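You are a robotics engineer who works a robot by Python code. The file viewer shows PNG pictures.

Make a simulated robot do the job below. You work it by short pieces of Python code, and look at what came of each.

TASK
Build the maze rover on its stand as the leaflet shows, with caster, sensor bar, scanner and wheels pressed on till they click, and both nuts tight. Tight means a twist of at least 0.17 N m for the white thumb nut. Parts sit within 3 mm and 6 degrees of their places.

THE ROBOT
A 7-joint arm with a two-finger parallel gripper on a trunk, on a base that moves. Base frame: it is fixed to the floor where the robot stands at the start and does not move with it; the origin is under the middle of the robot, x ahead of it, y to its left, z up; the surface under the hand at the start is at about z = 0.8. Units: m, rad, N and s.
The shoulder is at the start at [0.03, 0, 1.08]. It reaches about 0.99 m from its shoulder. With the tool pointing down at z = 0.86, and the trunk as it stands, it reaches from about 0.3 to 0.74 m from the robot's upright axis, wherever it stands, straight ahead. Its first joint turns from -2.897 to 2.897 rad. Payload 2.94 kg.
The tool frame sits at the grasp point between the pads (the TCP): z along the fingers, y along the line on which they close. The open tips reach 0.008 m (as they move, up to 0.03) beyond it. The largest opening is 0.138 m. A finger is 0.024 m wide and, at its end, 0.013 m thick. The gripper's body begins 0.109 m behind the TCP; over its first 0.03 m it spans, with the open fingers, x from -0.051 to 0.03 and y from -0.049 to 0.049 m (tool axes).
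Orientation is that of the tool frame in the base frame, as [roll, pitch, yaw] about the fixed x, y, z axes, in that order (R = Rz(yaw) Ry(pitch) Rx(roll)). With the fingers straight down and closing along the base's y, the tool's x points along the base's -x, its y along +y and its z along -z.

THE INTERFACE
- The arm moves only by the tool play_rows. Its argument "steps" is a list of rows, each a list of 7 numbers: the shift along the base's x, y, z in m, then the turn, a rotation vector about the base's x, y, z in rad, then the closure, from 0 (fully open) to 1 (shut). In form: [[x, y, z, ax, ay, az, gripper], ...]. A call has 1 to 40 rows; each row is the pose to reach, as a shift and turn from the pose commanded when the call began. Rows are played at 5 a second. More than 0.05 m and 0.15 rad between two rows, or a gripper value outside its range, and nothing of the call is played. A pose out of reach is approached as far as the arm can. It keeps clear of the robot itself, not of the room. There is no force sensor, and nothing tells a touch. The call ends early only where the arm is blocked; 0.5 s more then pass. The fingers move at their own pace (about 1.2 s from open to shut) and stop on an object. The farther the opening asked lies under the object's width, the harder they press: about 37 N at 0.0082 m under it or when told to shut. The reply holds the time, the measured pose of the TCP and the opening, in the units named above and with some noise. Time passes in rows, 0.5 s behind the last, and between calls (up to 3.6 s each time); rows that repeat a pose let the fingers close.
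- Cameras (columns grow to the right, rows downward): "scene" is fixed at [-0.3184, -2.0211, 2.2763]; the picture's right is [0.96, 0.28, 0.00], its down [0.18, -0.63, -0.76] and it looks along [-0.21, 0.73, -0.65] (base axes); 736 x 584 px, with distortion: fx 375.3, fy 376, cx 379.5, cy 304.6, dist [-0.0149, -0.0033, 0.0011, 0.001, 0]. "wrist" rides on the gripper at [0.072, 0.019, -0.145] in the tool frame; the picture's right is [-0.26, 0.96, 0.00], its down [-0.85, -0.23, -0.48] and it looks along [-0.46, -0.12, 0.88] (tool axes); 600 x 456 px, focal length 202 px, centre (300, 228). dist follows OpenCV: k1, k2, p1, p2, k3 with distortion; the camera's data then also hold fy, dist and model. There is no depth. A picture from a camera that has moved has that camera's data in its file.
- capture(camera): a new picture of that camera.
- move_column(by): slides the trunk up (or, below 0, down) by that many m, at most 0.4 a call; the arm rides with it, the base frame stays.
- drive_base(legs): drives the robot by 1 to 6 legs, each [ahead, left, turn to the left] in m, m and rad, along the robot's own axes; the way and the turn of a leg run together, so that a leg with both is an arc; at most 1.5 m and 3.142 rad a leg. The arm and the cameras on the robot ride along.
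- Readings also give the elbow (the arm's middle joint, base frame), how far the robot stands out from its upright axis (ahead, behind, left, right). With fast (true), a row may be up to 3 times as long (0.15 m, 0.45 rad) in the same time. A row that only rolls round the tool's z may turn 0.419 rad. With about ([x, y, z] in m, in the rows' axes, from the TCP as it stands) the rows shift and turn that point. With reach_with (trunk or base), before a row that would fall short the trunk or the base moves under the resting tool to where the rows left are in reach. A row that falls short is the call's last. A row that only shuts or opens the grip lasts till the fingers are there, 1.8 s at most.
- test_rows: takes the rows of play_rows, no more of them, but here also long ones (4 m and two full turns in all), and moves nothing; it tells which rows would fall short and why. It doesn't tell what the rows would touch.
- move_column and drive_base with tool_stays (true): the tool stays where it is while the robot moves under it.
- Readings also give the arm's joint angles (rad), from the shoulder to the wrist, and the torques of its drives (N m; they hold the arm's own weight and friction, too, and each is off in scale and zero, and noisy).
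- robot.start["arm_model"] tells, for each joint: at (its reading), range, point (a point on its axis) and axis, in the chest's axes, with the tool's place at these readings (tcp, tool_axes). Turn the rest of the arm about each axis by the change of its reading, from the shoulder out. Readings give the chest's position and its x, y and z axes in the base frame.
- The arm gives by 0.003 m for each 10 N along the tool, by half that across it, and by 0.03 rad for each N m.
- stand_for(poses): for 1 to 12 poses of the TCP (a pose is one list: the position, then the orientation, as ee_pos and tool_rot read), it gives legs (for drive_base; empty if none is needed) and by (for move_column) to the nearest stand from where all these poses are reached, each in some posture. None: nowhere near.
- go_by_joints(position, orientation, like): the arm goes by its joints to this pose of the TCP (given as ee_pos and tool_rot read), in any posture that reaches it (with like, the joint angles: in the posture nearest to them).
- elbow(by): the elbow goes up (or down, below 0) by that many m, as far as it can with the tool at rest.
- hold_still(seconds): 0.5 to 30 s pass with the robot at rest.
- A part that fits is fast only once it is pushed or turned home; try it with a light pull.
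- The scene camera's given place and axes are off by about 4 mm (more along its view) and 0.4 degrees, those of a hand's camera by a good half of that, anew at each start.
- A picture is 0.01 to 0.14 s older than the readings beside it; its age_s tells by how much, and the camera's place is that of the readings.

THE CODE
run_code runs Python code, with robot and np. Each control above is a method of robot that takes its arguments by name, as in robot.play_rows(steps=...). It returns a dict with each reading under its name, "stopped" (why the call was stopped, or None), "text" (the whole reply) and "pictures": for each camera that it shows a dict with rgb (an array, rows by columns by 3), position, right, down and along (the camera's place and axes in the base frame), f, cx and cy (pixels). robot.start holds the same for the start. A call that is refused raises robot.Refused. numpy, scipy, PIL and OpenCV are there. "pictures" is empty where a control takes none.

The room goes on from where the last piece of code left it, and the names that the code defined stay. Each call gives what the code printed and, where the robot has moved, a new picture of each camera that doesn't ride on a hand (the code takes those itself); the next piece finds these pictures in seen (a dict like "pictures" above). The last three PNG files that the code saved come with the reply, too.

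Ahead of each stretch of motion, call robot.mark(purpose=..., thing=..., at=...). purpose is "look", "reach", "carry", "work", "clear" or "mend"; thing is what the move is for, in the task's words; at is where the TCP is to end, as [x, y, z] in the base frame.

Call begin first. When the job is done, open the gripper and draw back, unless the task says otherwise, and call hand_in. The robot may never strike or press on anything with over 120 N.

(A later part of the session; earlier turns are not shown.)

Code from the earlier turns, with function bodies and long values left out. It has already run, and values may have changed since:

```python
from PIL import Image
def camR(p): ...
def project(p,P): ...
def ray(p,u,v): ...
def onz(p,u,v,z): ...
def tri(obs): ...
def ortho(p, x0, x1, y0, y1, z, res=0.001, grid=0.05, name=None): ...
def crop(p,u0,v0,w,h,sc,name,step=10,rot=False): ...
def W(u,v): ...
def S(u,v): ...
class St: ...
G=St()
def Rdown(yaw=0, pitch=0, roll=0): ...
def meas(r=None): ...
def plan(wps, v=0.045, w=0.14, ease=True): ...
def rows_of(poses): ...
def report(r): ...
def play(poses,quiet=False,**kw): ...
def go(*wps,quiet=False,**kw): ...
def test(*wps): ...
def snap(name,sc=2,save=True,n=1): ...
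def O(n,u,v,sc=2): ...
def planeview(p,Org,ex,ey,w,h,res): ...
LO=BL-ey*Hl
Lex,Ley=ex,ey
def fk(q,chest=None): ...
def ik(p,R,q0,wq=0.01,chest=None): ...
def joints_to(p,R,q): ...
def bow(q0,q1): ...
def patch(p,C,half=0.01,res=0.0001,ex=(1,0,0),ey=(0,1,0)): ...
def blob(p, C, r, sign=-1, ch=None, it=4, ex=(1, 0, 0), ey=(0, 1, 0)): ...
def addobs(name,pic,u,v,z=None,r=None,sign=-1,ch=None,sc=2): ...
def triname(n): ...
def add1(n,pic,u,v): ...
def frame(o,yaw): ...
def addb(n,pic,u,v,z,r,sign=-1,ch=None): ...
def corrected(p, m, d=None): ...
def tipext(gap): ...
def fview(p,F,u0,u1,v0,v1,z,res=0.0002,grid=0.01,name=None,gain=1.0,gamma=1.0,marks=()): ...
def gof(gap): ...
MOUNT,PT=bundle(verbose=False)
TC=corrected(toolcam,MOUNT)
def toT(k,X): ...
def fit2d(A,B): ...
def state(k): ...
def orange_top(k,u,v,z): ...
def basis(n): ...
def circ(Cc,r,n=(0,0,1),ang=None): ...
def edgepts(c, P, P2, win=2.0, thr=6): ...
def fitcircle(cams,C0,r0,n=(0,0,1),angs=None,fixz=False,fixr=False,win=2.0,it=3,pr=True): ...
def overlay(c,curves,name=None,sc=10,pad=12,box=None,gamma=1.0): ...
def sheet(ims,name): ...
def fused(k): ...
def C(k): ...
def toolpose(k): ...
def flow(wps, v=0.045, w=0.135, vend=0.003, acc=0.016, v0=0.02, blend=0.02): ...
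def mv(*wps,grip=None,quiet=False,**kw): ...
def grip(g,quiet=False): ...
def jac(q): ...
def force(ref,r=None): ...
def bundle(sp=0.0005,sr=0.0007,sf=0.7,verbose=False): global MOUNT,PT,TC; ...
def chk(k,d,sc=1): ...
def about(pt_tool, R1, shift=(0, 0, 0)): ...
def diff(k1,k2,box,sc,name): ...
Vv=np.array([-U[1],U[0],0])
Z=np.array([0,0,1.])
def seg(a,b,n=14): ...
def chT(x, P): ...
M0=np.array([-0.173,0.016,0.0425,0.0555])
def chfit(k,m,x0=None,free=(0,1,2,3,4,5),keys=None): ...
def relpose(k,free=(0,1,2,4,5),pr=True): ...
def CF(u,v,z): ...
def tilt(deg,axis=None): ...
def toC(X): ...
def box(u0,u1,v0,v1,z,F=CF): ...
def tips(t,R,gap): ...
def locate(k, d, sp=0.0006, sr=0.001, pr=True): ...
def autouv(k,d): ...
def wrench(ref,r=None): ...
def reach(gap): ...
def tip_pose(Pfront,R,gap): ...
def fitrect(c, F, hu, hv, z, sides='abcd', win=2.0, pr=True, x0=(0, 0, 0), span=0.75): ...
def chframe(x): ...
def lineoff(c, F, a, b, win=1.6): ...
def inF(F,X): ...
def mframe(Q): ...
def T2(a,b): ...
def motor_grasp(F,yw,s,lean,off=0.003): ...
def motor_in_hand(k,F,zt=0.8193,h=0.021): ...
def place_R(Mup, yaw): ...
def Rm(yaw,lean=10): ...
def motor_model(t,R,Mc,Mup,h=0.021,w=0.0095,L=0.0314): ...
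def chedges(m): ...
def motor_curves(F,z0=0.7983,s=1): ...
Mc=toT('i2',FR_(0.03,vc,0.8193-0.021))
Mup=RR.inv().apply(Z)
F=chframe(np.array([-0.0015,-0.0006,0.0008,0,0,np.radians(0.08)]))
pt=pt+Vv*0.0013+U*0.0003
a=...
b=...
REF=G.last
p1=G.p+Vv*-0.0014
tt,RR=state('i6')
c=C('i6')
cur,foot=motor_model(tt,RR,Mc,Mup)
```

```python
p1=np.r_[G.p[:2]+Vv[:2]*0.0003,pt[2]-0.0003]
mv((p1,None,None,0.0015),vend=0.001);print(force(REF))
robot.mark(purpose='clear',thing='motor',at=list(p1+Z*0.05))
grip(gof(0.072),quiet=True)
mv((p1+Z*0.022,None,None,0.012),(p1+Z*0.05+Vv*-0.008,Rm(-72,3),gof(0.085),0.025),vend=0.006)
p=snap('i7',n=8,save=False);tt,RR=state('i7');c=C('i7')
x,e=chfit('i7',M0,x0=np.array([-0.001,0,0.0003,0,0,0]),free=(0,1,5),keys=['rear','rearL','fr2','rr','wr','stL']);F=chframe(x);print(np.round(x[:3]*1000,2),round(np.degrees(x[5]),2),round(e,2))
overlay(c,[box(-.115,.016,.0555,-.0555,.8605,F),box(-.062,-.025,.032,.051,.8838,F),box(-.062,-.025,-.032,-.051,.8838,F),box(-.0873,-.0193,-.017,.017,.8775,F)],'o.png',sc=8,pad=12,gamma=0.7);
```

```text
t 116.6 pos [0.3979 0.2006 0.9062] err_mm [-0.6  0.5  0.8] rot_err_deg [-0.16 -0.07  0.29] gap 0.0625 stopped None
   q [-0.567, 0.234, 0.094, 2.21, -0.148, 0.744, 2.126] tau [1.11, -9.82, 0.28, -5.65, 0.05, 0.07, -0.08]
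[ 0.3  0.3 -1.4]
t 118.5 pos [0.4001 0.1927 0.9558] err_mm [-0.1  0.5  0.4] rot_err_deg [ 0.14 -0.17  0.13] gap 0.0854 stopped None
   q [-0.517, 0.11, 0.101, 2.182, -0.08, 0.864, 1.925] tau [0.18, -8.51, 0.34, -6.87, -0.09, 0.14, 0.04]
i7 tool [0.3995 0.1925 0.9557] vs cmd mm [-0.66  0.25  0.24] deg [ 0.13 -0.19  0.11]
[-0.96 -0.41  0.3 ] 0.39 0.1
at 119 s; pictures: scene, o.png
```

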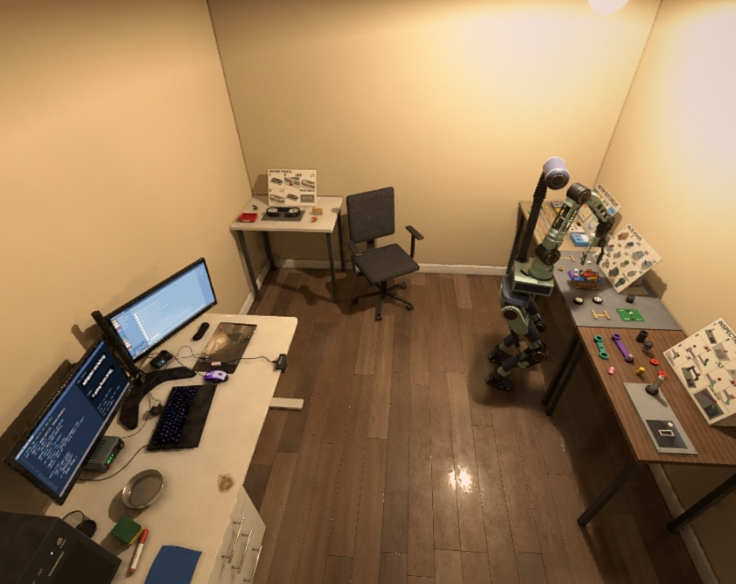

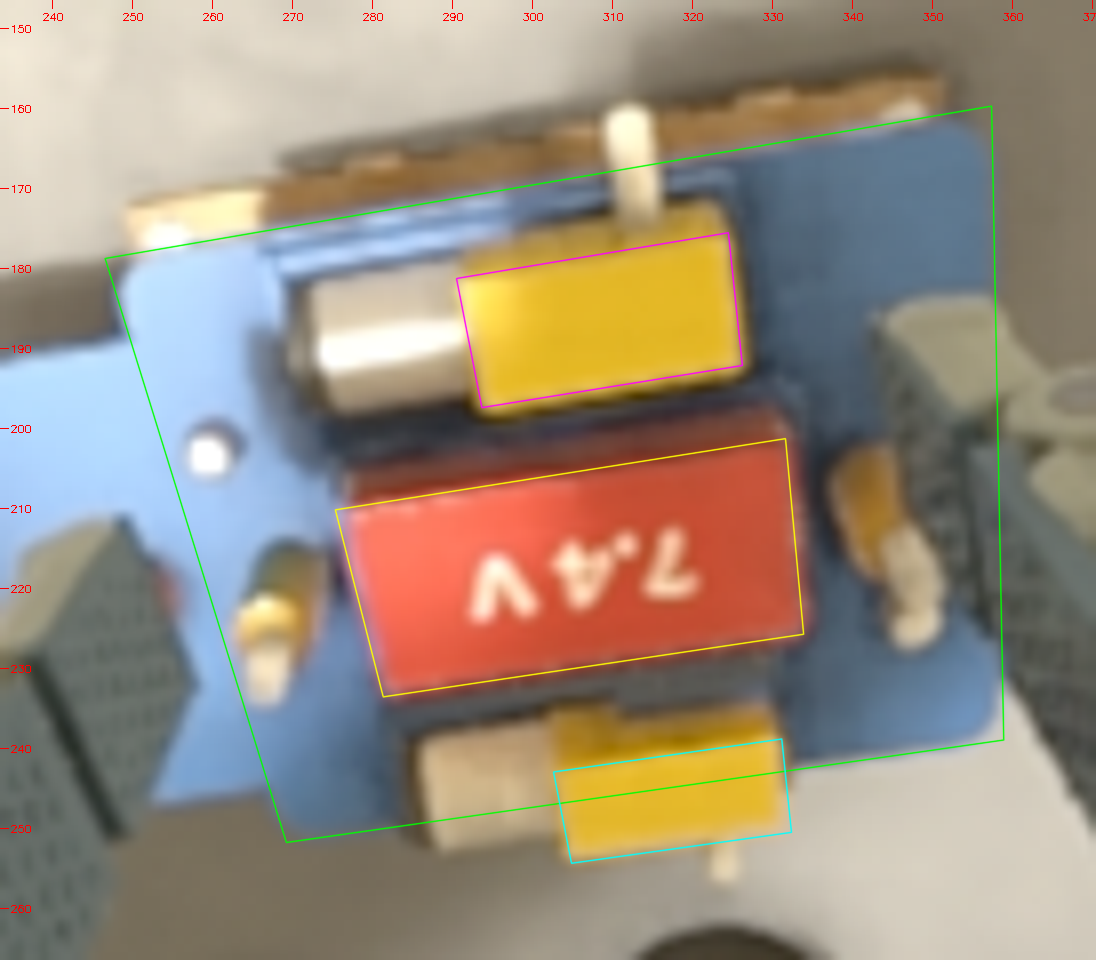

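```python
c=C('i1')
for n,uv in (('bdN',(964,79)),('bdF',(752,263))):
    X,r_=fitcircle([c],onz(c,uv[0]/2-.25,uv[1]/2-.25,0.802),0.003,fixz=True);add1(n,'i1',*project(c,X))
bm=(PT['bdN']+PT['bdF'])/2;bd=PT['bdF']-PT['bdN'];bdyaw=np.degrees(np.arctan2(bd[1],bd[0]));BD=frame(bm,bdyaw);print(bm,bdyaw)
X,e=tri([(C(k),(u+.5)/2-.5,(v+.5)/2-.5) for k,u,v in(('i1',873,174),('h3',838,543),('g3',344,634),('f3',1015,588))]);print('peg top',X,e)
fview(c,BD,-0.075,0.075,-0.06,0.06,0.802,res=0.00015,name='c1.png',gamma=1.3)
fview(C('g3'),BD,-0.075,0.075,-0.06,0.06,0.802,res=0.00015,name='c2.png')
Image.fromarray(planeview(C('h3'),LO+Lex*0.30+Ley*0.195,Lex,Ley,0.11,0.11,0.00012)).save('c3.png')
```

```text
circle [ 0.5824 -0.0946  0.802 ] dia 0.0068 med px 0.09 n 62
circle [ 0.6754 -0.0748  0.802 ] dia 0.007 med px 0.09 n 62
[ 0.62667209 -0.0842168   0.80210741] 11.893529951303076
peg top [ 0.62658744 -0.0846294   0.81580458] [array([-0.72,  1.14]), array([-0.74, -0.01]), array([-0.35,  1.46]), array([-1.35, -0.53])]
at 119 s; pictures: c1.png, c2.png, c3.png
```

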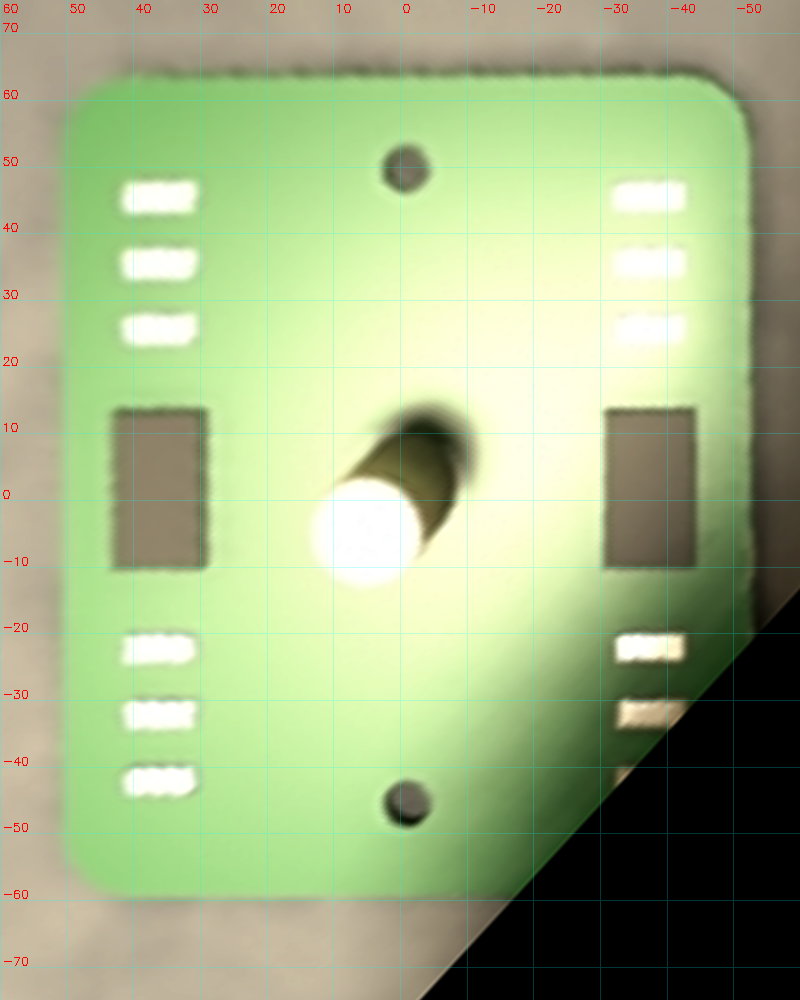

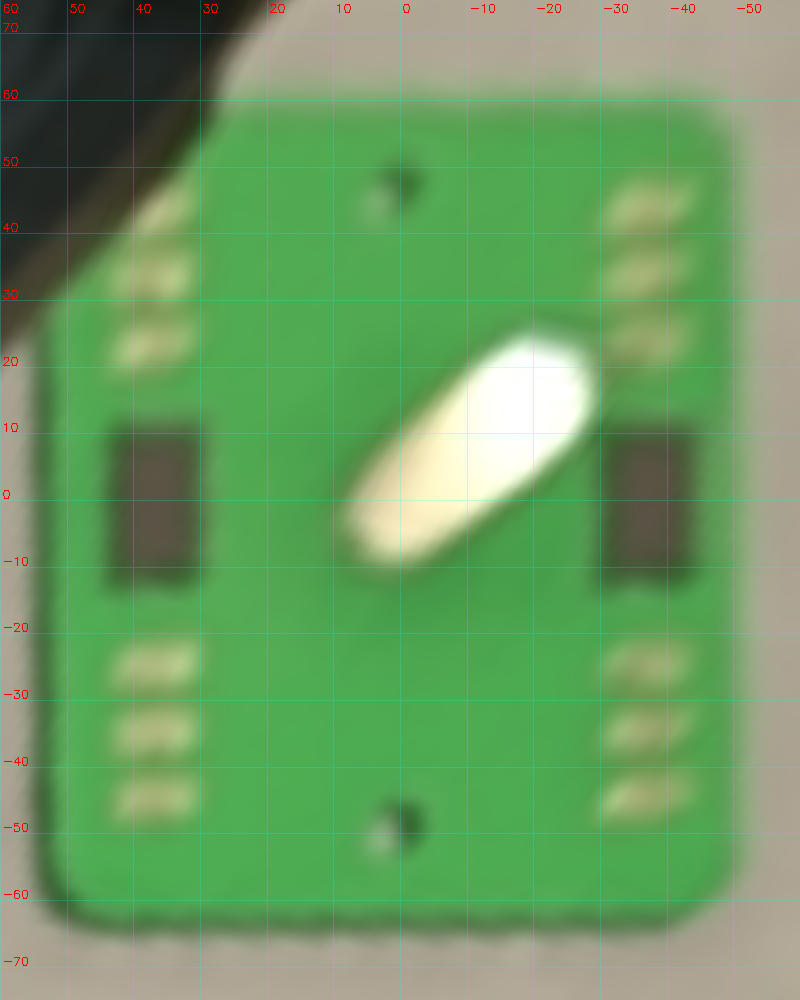

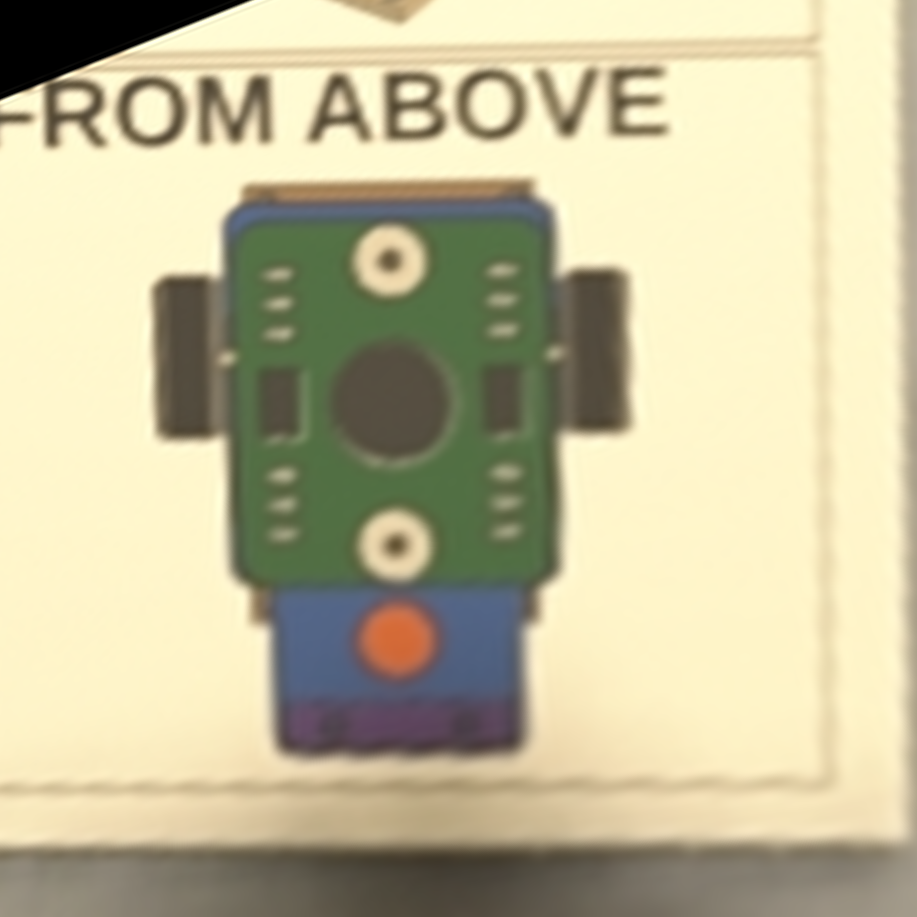

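```python
pb=np.array([0.6272,-0.0845,0.838]);Rbd=Rdown(-78)
robot.mark(purpose='reach',thing='board',at=list(pb))
mv(([0.47,0.10,0.955],Rdown(-76),gof(0.06)),(pb+[-0.03,0.03,0.06],Rbd,gof(0.036)),(pb+Z*0.022,None,None,0.03))
p=snap('j1',n=8);tt,RR=state('j1');c=C('j1')
hs=[fitcircle([c],BD(s*0.048,0,0.802),0.0035,fixz=True,win=3,it=4)[0] for s in(-1,1)];print((hs[0]+hs[1])/2,np.linalg.norm(hs[0]-hs[1]))
hm=(hs[0]+hs[1])/2
overlay(c,[circ(h,0.0035) for h in hs]+[circ(hm+Z*0.016,0.007),circ(hm,0.007)],'o.png',sc=10,pad=14);
```

```text
t 121.1 pos [ 0.628  -0.0834  0.8596] err_mm [ 0.8  1.1 -0.4] rot_err_deg [0.16 0.07 0.1 ] gap 0.0367 stopped None
   q [0.093, 0.674, -0.093, 1.628, 0.079, 0.845, 1.143] tau [0.11, -17.69, -0.63, -5.85, 0.03, 0.03, 0.01]
j1 tool [ 0.6282 -0.084   0.8597] vs cmd mm [ 1.01  0.53 -0.34] deg [0.15 0.05 0.13]
circle [ 0.5821 -0.0946  0.802 ] dia 0.0094 med px 0.27 n 49
circle [ 0.6739 -0.0742  0.802 ] dia 0.0064 med px 0.14 n 52
[ 0.6279975  -0.08440665  0.802     ] 0.0939876278451725
at 121 s; pictures: scene, j1.png, o.png
```

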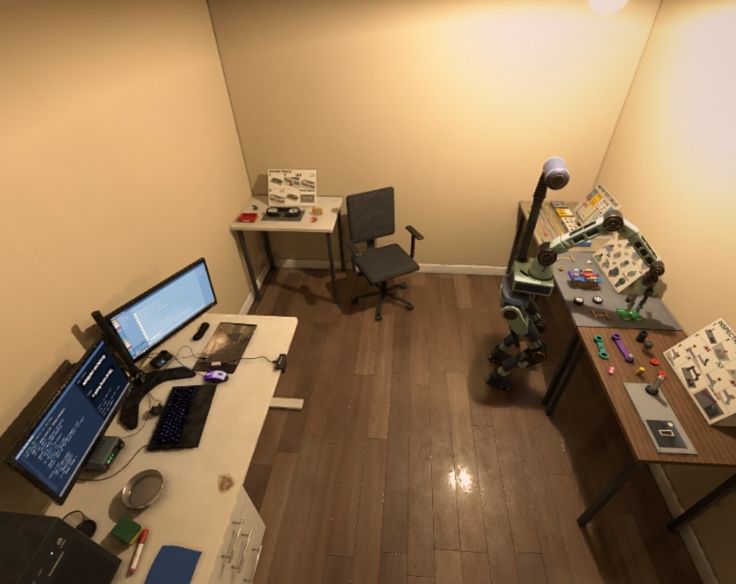

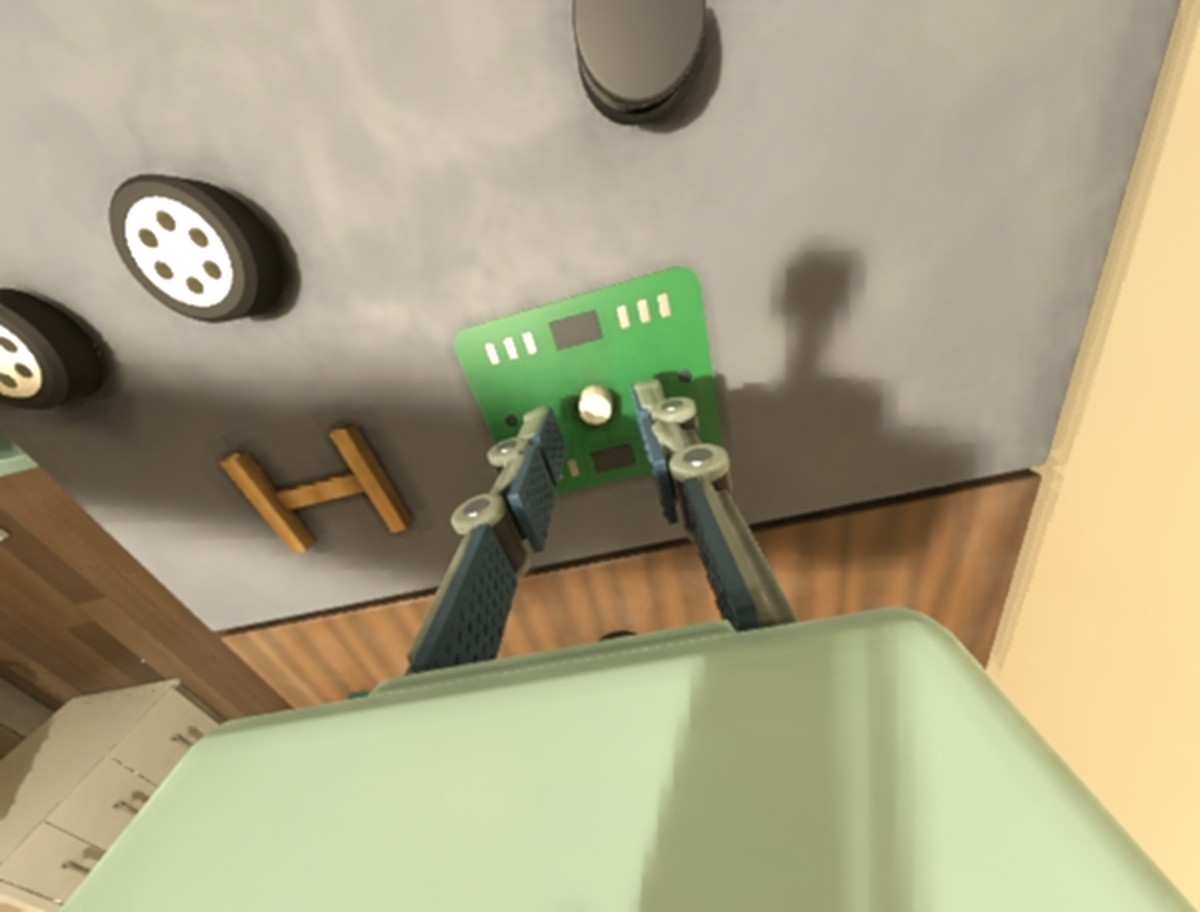

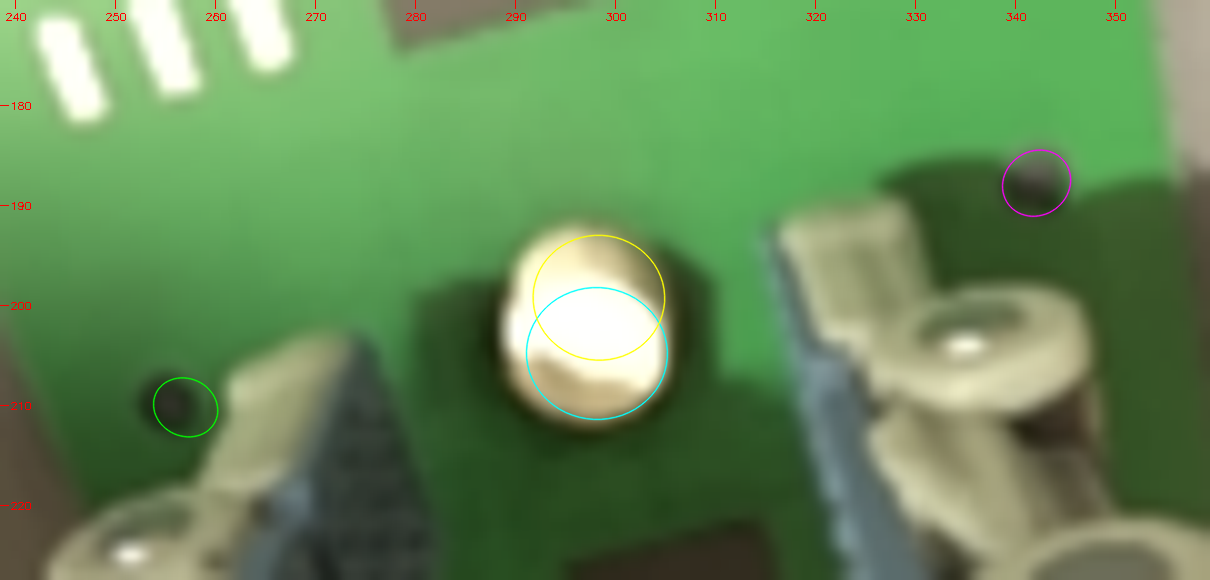

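```python
pb=pb+[-0.0008,-0.0003,0]
mv((pb,None,None,0.012),grip=gof(0.006))
p=snap('j2',n=8,save=False);tt,RR=state('j2');c=C('j2')
fview(c,BD,-0.075,0.075,-0.06,0.06,0.802,res=0.00015,name='c1.png',gamma=0.7);
```

```text
t 122.8 pos [ 0.6248 -0.0836  0.8385] err_mm [-1.6  1.2  0.5] rot_err_deg [0.05 0.05 0.1 ] gap 0.0161 stopped None
   q [0.094, 0.705, -0.091, 1.648, 0.084, 0.792, 1.138] tau [0.68, -17.3, -0.23, -5.9, 0.09, 0.05, -0.08]
j2 tool [ 0.6258 -0.0842  0.8377] vs cmd mm [-0.65  0.63 -0.34] deg [ 0.09 -0.02  0.12]
at 123 s; pictures: scene, c1.png
```

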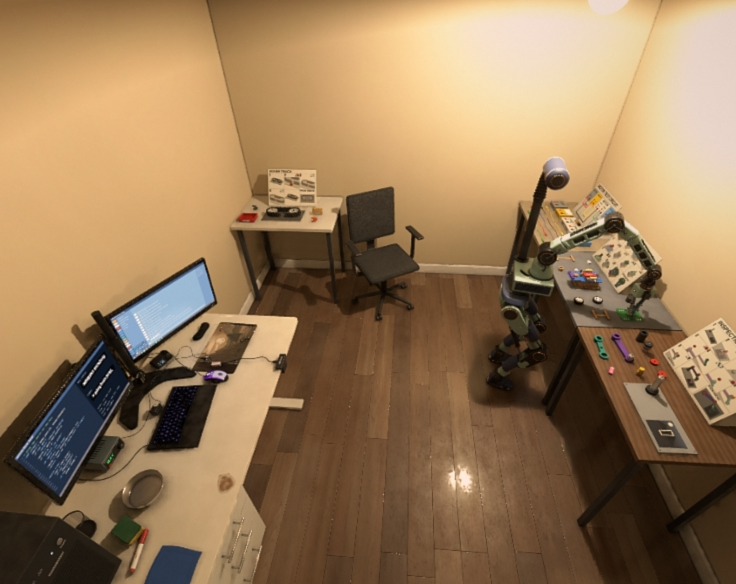

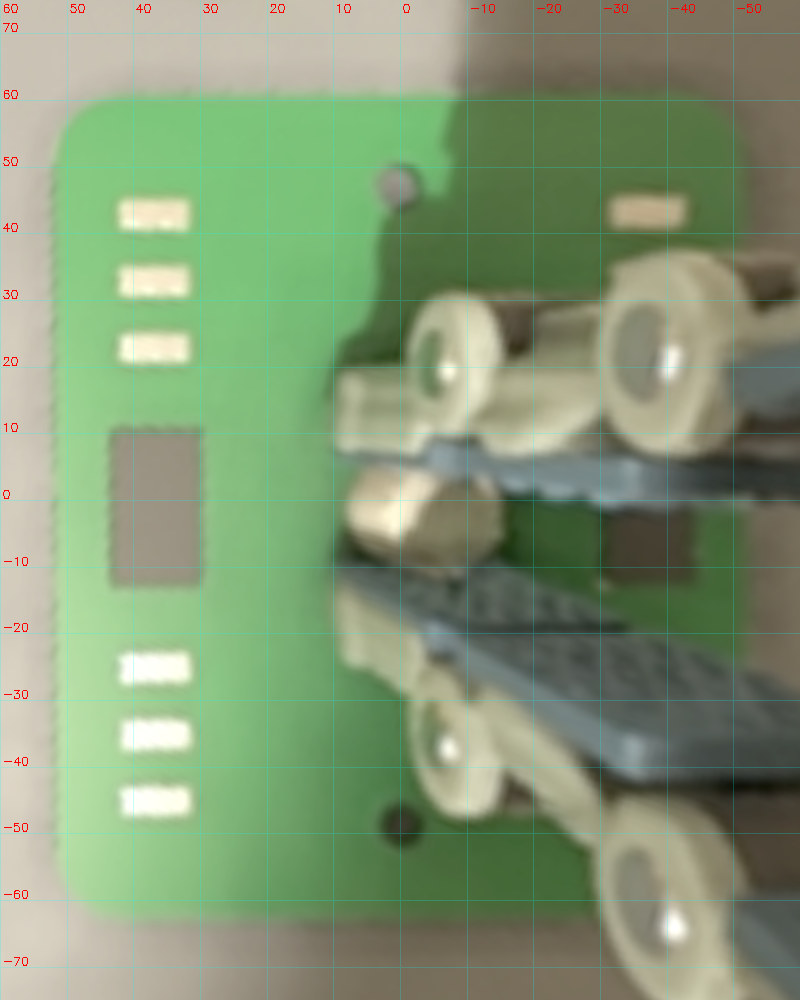

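```python
HB=[toT('j2',blob(c,BD(u_,0,0.802),0.0034,1,(0.5,-1,0.5))) for u_ in(-0.0488,0.047)];print(np.round(np.array(HB)*1000,2),[project(TC,h) for h in HB])
pt=CF(-0.0535,0,0.8845+0.0392)
robot.mark(purpose='carry',thing='board',at=list(pt))
mv((G.p+Z*0.025,None,None,0.02),([0.55,-0.02,0.935],None),(CF(-0.0535,-0.072,0.948),None,None,0.035))
p=snap('j3',n=8,save=False);tt,RR=state('j3');c=C('j3')
crop(p,190,60,220,200,6,'c1.png')
```

```text
[[ -0.57 -47.89  35.62]
 [ -0.95  46.13  35.69]] [array([252.15254771, 218.92335143]), array([345.88748201, 195.71390876])]
t 125.5 pos [0.4253 0.0871 0.948 ] err_mm [-1.3  1.4  0. ] rot_err_deg [0.05 0.03 0.16] gap 0.0161 stopped None
   q [-0.271, 0.068, -0.012, 2.264, 0.002, 0.812, 1.618] tau [1.05, -8.94, -0.04, -6.88, 0.13, 0.11, -0.07]
j3 tool [0.4249 0.0864 0.9481] vs cmd mm [-1.78  0.77  0.11] deg [ 0.05 -0.    0.16]
at 125 s; pictures: scene, c1.png
```

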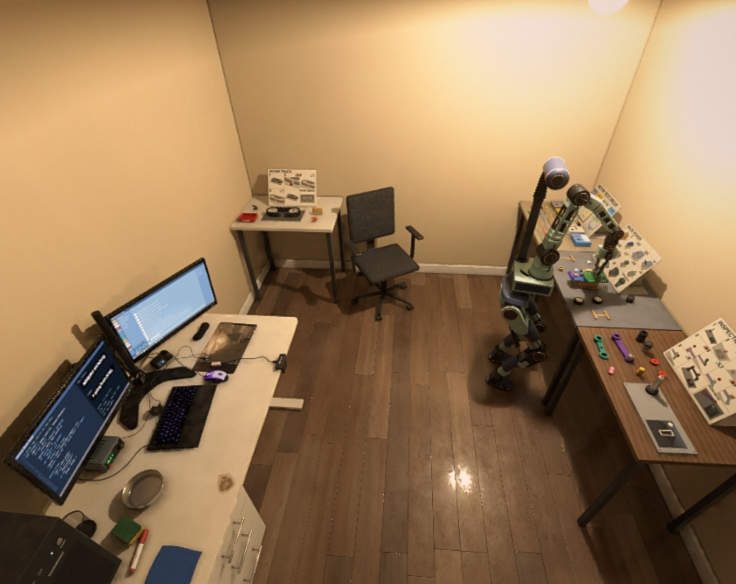

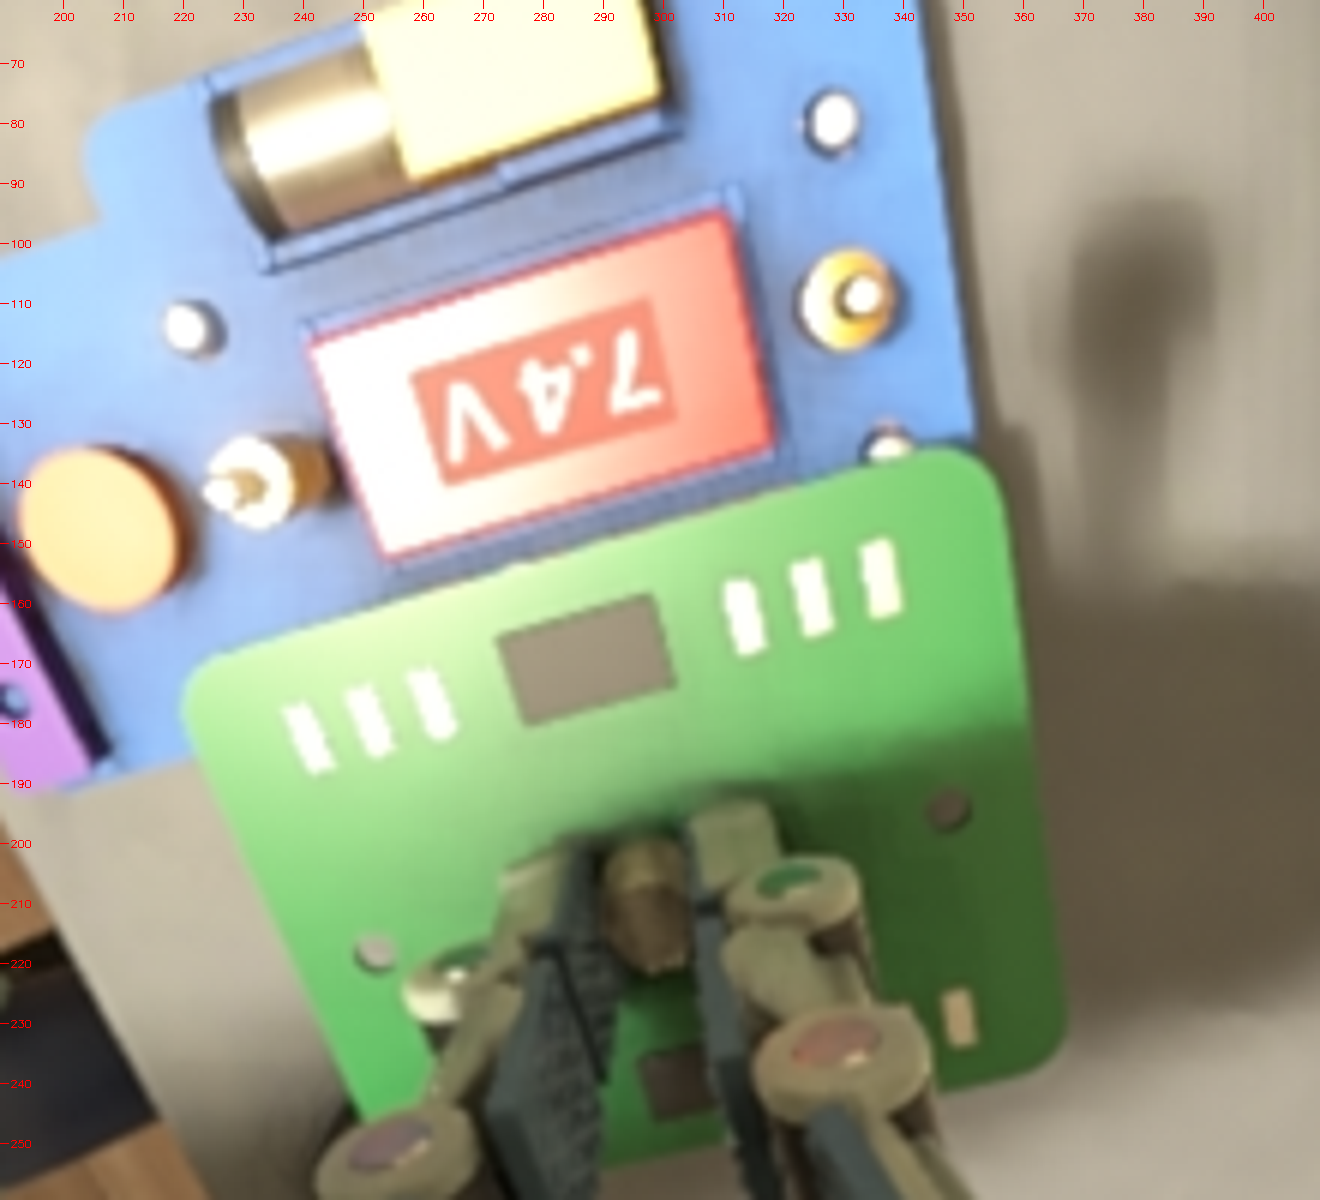

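```python
c=C('j3')
crop(c,150,40,280,260,4,'a.png',step=20)
Image.fromarray(c['rgb']).resize((1200,912),Image.BICUBIC).save('b.png')
```

```text
at 125 s; pictures: a.png, b.png
```

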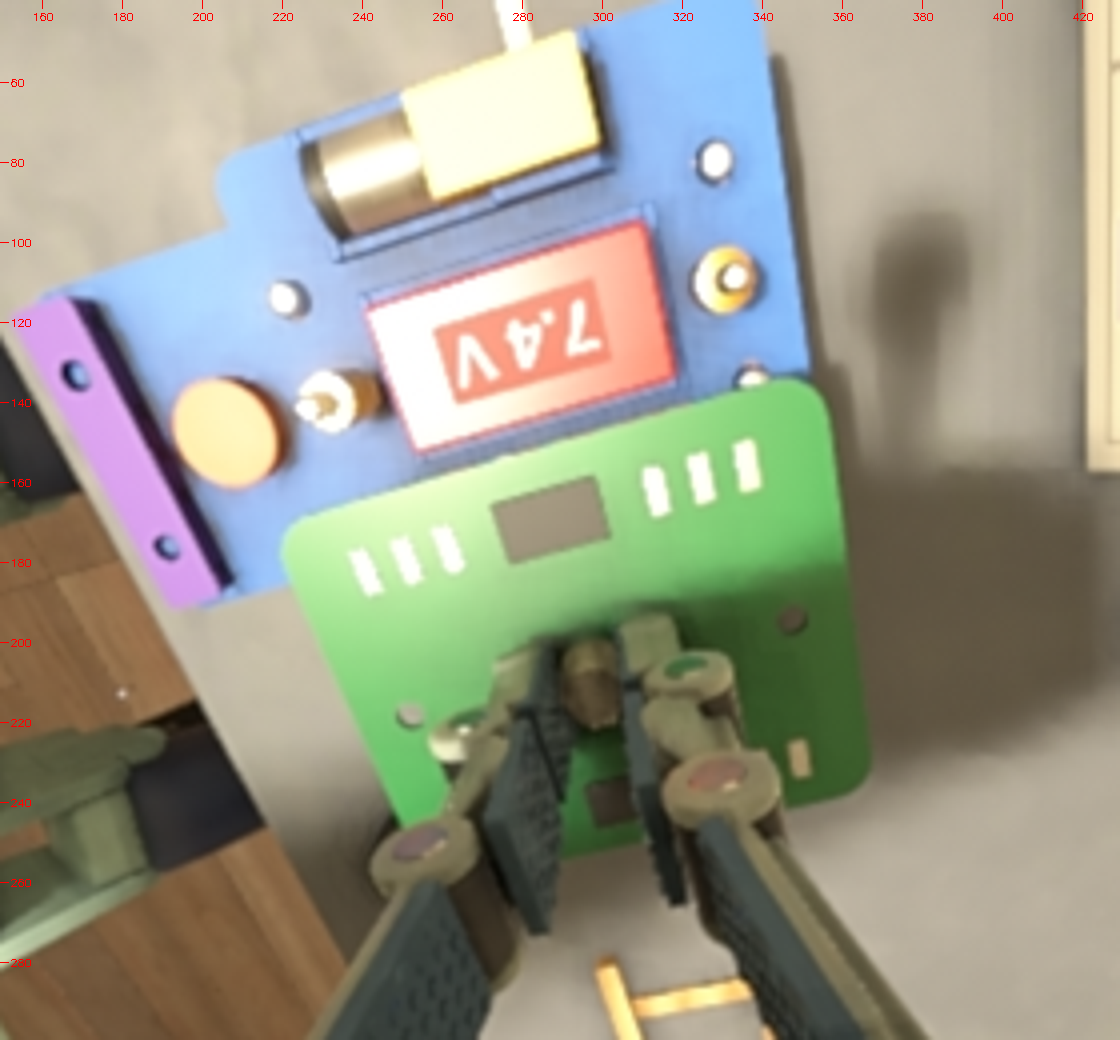

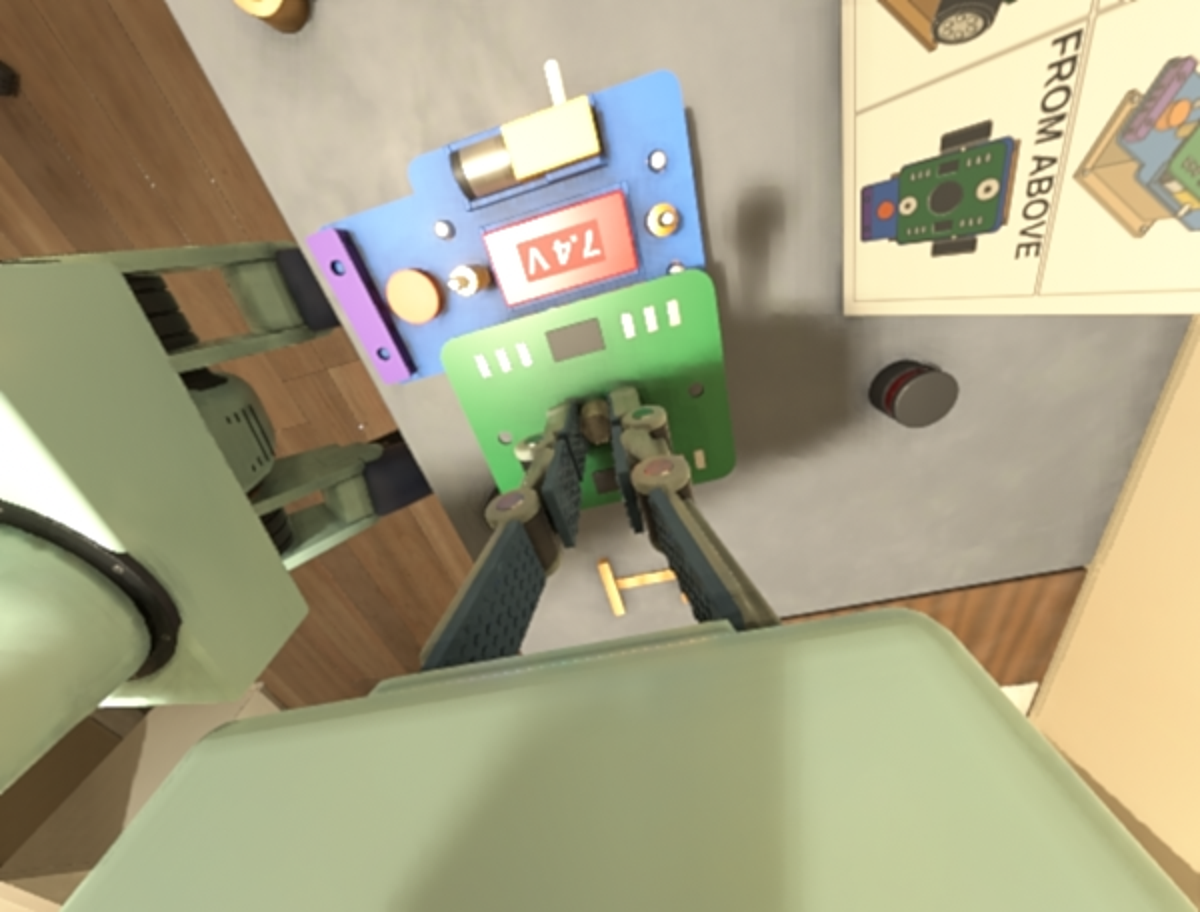

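```python
c=C('j3');tt,RR=state('j3')
zt=tt[2]-0.0356
sh=[onz(c,231,139.8,0.8845),onz(c,331,109.4,0.8845)]
tp=[onz(c,226.8,140.8,0.899),onz(c,333.3,108.7,0.899)]
SH=[]
for s in sh:
    Cc,r=fitcircle([c],s,0.006,fixz=True);SH.append(Cc);print(np.round(toC(Cc)*1000,2))
print([np.round(toC(x)*1000,2) for x in tp])
ho=[onz(c,252,218.3,zt),onz(c,347.7,194.3,zt)]
HO=[]
for s in ho:
    Cc,r=fitcircle([c],s,0.0033,fixz=True,win=1.5);HO.append(Cc);print(np.round(toC(Cc)*1000,2),np.round(toT('j3',Cc)*1000,2))
overlay(c,[circ(SH[0],0.006),circ(SH[1],0.006),circ(SH[0]+Z*0.0145,0.0025),circ(SH[1]+Z*0.0145,0.0025)],'a.png',sc=8)
overlay(c,[circ(HO[0],0.0033),circ(HO[1],0.0033)],'b.png',sc=8)
```

```text
j3 tool [0.4249 0.0864 0.9481] vs cmd mm [-1.78  0.77  0.11] deg [ 0.05 -0.    0.16]
circle [0.364  0.1467 0.8845] dia 0.0133 med px 0.15 n 59
[-1.0204e+02  7.2000e-01  8.8450e+02]
circle [0.4583 0.1668 0.8845] dia 0.0129 med px 0.12 n 57
[-5.660e+00  8.300e-01  8.845e+02]
[array([-101.55,    1.21,  899.  ]), array([-5.45e+00,  8.50e-01,  8.99e+02])]
circle [0.3787 0.077  0.9125] dia 0.0059 med px 0.09 n 62
[-102.14  -70.46  912.51] [  0.52 -47.07  35.59]
circle [0.4714 0.0969 0.9125] dia 0.0056 med px 0.2 n 62
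[ -7.34 -70.27 912.51] [ 0.44 47.74 35.61]
at 125 s; pictures: a.png, b.png
```

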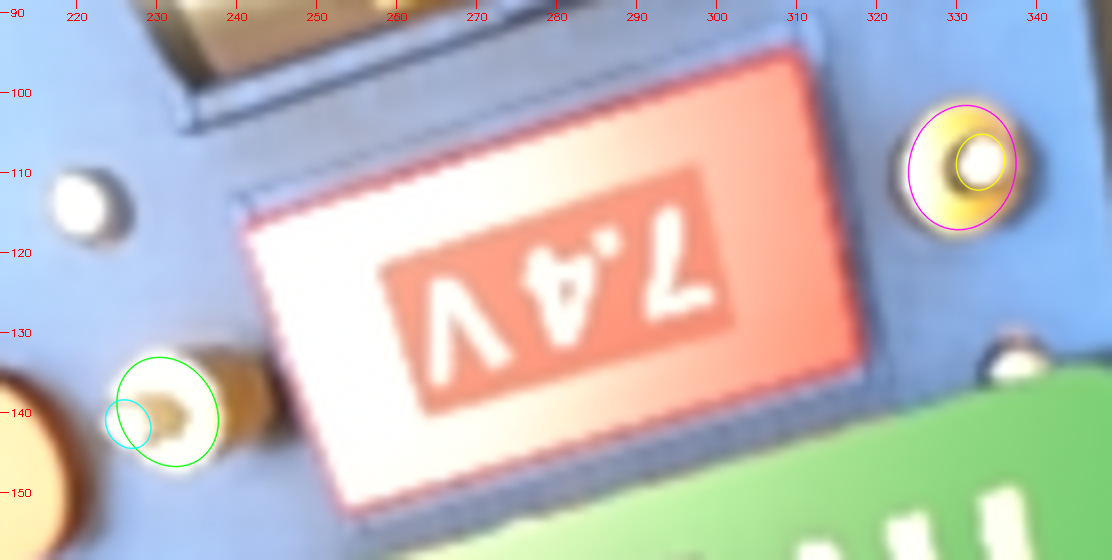

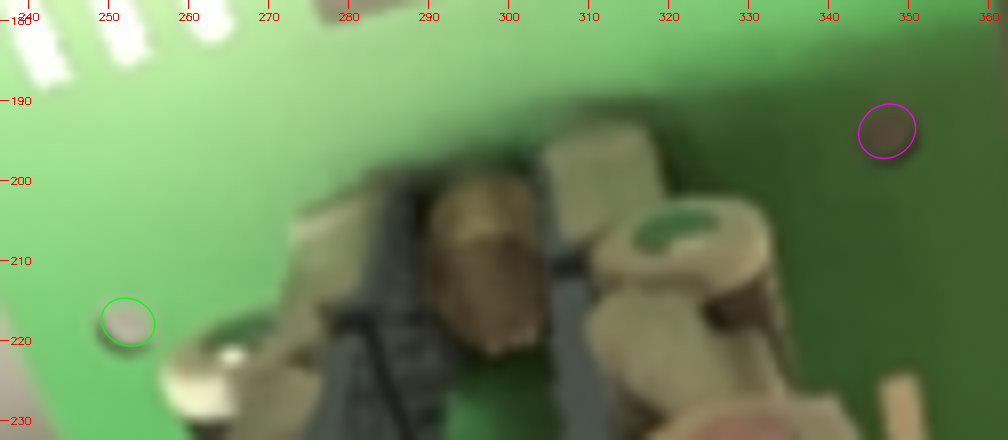

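```python
HM=[]
for h in HO:
    u,v=project(c,h);X=onz(c,u,v,tt[2]-0.0374);HM.append(X);print(np.round(toT('j3',X)*1000,2),np.round(toC(X)*1000,2))
print('spacing',np.linalg.norm(HM[0]-HM[1]), 'studs',np.linalg.norm(SH[0]-SH[1]))
overlay(c,[circ(HM[0]+Z*0.0018,0.0035),circ(HM[0]-Z*0.0018,0.0035)],'a.png',sc=24,pad=6)
overlay(c,[circ(HM[1]+Z*0.0018,0.0035),circ(HM[1]-Z*0.0018,0.0035)],'b.png',sc=24,pad=6,gamma=0.6)
xx,e=chfit('j3',M0,free=(0,1,5)) if 'M0' in globals() else (None,None)
print(xx,e)
print({k:np.round(toC(v)*1000,1) for k,v in PT.items()} if isinstance(PT,dict) else PT)
```

```text
[ -0.18 -47.75  37.39] [-102.83  -71.16  910.71]
[-0.26 48.   37.41] [ -7.08 -70.96 910.71]
spacing 0.09574748643640303 studs 0.09638277739913946
[-0.00092502  0.00067222  0.          0.          0.          0.00364204] 0.11282040195685988
{'nutA': array([-65.5, 145. , 810.4]), 'nutB': array([ 52.7, 246.3, 810.4]), 'bar1': array([  4.6, 121.4, 810.4]), 'bar2': array([ 18.8, 163. , 810.4]), 'chR': array([-24.4, 267.1, 811.6]), 'whA': array([-155.9, -180.7,  820. ]), 'whB': array([ -38.7, -171.1,  817.9]), 'tc1': array([-222. , -386.6,  802.8]), 'stTopNR': array([-115.4,  -32.7,  857.5]), 'stTopNL': array([-115.2,   35.2,  856.8]), 'stTopFR': array([  9. , -33.6, 855.9]), 'stTopFL': array([  8.2,  34.4, 857.7]), 'pinN': array([-107.6,   24.4,  868.3]), 'pinFR': array([ -0.9, -23.9, 868.6]), 'pinFL': array([-6.000e-01,  2.390e+01,  8.686e+02]), 'scNR': array([-121. ,  -40.4,  805. ]), 'scNL': array([-120.6,   41.5,  804.9]), 'bdN': array([  58.7, -279.7,  802.1]), 'bdF': array([ 155. , -279.8,  802.1]), 'lfBR': array([114.4, -85.4, 806.9]), 'pegR': array([-162.3,  -21.8,  869.9]), 'pegL': array([-162.3,   22.4,  870.2]), 'postF': array([-1.014e+02,  4.000e-01,  8.999e+02]), 'postR':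 array([-4.800e+00, -6.000e-01,  8.981e+02]), 'batNL': array([  65.1, -127.8,  811.2]), 'batFL': array([  97.9, -129.9,  812.7]), 'batFR': array([  92.2, -199.2,  812.8]), 'batNR': array([  58.2, -194.7,  813.3]), 'batNLb': array([  65.4, -128.8,  797.1]), 'scanT': array([ 155.3, -150.5,  830.8]), 'mRa': array([ 222., -273.,  801.]), 'mRb': array([ 228.9, -255.2,  802. ]), 'mRta': array([ 224.8, -276.2,  818.2]), 'mRtb': array([ 231.8, -257.6,  819. ]), 'mRsh': array([ 224. , -291.7,  811.8]), 'mLa': array([ 208.4, -165. ,  800.9]), 'mLb': array([ 213. , -147.8,  800.2]), 'mLta': array([ 208.2, -166.5,  821.6])}
at 125 s; pictures: a.png, b.png
```

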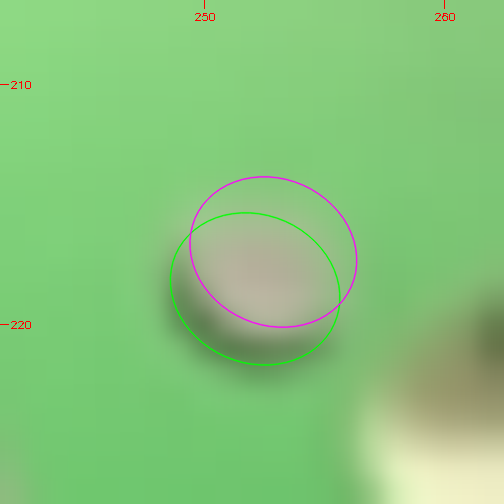

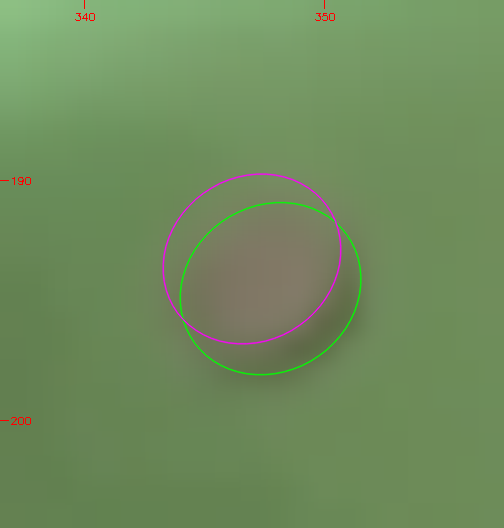

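```python
ph=CF(-0.0532,0.0005,0.9415)
robot.mark(purpose='carry',thing='board',at=[float(x) for x in CF(-0.0532,0.0005,0.9237)])
mv((CF(-0.0532,-0.02,0.946),G.R,None,0.025),(ph,G.R,None,0.012),vend=0.002,acc=0.008)
p=snap('j4',n=3,save=False);c=C('j4');t4,R4=state('j4');print(np.round(toC(t4)*1000,2))
crop(c,150,100,240,200,5,'a.png',step=10)
```

```text
t 126.9 pos [0.4119 0.1568 0.9413] err_mm [ 0.   0.2 -0.2] rot_err_deg [0.05 0.03 0.16] gap 0.0161 stopped None
   q [-0.393, 0.112, 0.08, 2.232, -0.012, 0.798, 1.84] tau [1.01, -8.69, 0.31, -6.61, 0.16, 0.0, -0.09]
j4 tool [0.4115 0.1564 0.9414] vs cmd mm [-0.35 -0.25 -0.14] deg [ 0.01 -0.01  0.15]
[-5.3590e+01  3.3000e-01  9.4136e+02]
at 127 s; pictures: scene, a.png
```

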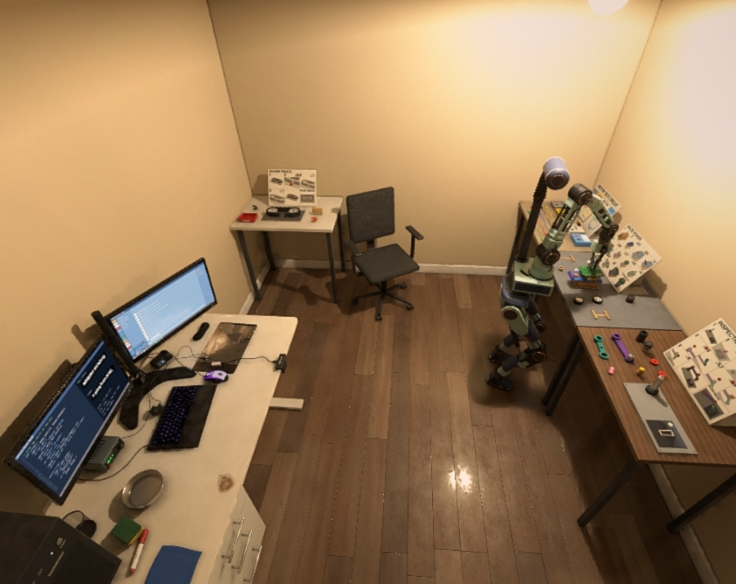

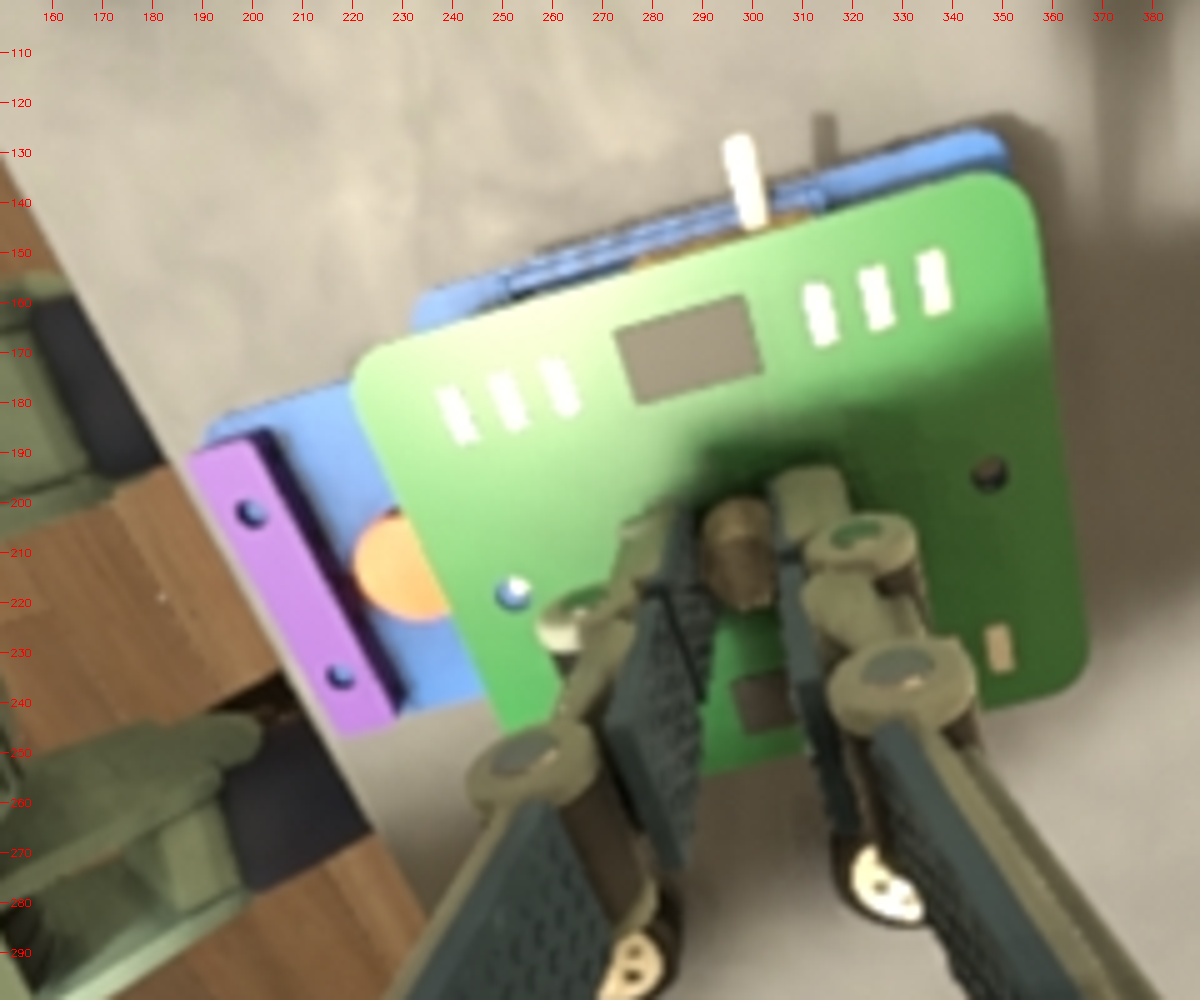

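```python
HT=[toT('j3',x) for x in HM]
H4=[t4+R4.apply(h) for h in HT]
ST=[SH[0]+Z*0.0145,SH[1]+Z*0.0145]
a=overlay(c,[circ(H4[0]+Z*0.0018,0.0035),circ(H4[0]-Z*0.0018,0.0035),circ(ST[0],0.0025),circ(H4[0]*[1,1,0]+Z*0.899,0.0025)],None,sc=30,box=(243,208,263,228))
b=overlay(c,[circ(H4[1]+Z*0.0018,0.0035),circ(H4[1]-Z*0.0018,0.0035),circ(ST[1],0.0025),circ(H4[1]*[1,1,0]+Z*0.899,0.0025)],None,sc=30,box=(337,184,357,204),gamma=0.55)
Image.fromarray(np.hstack([a,b])).save('a.png')
print([np.round((toC(h)-toC(s))*1000,2) for h,s in zip(H4,ST)])
# chassis landmarks in both pictures
for k in('j3','j4'):
    cc=C(k)
    pts={'j3':[(168.5,133),(191.5,176.3)],'j4':[(199.8,202.2),(217.8,235)]}[k]
    print(k,[np.round(toC(blob(cc,onz(cc,u,v,0.8715),0.003,-1,ch=(1,0,0)))*1000,2) for u,v in pts])
    Cc,r=fitcircle([cc],CF(-0.1335,0.0005,0.8725),0.012,fixz=True,fixr=True,angs=None,pr=False);print(np.round(toC(Cc)*1000,2))
```

```text
[array([ 0.71, -0.69,  4.96]), array([ 0.07, -0.63,  4.96])]
j3 [array([-165.67,   22.87,  871.5 ]), array([-165.15,  -22.03,  871.5 ])]
[-1.3344e+02  3.6000e-01  8.7250e+02]
j4 [array([-165.26,   20.79,  871.5 ]), array([-164.77,  -24.05,  871.5 ])]
[-1.360e+02 -4.900e-01  8.725e+02]
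at 127 s; pictures: a.png
```

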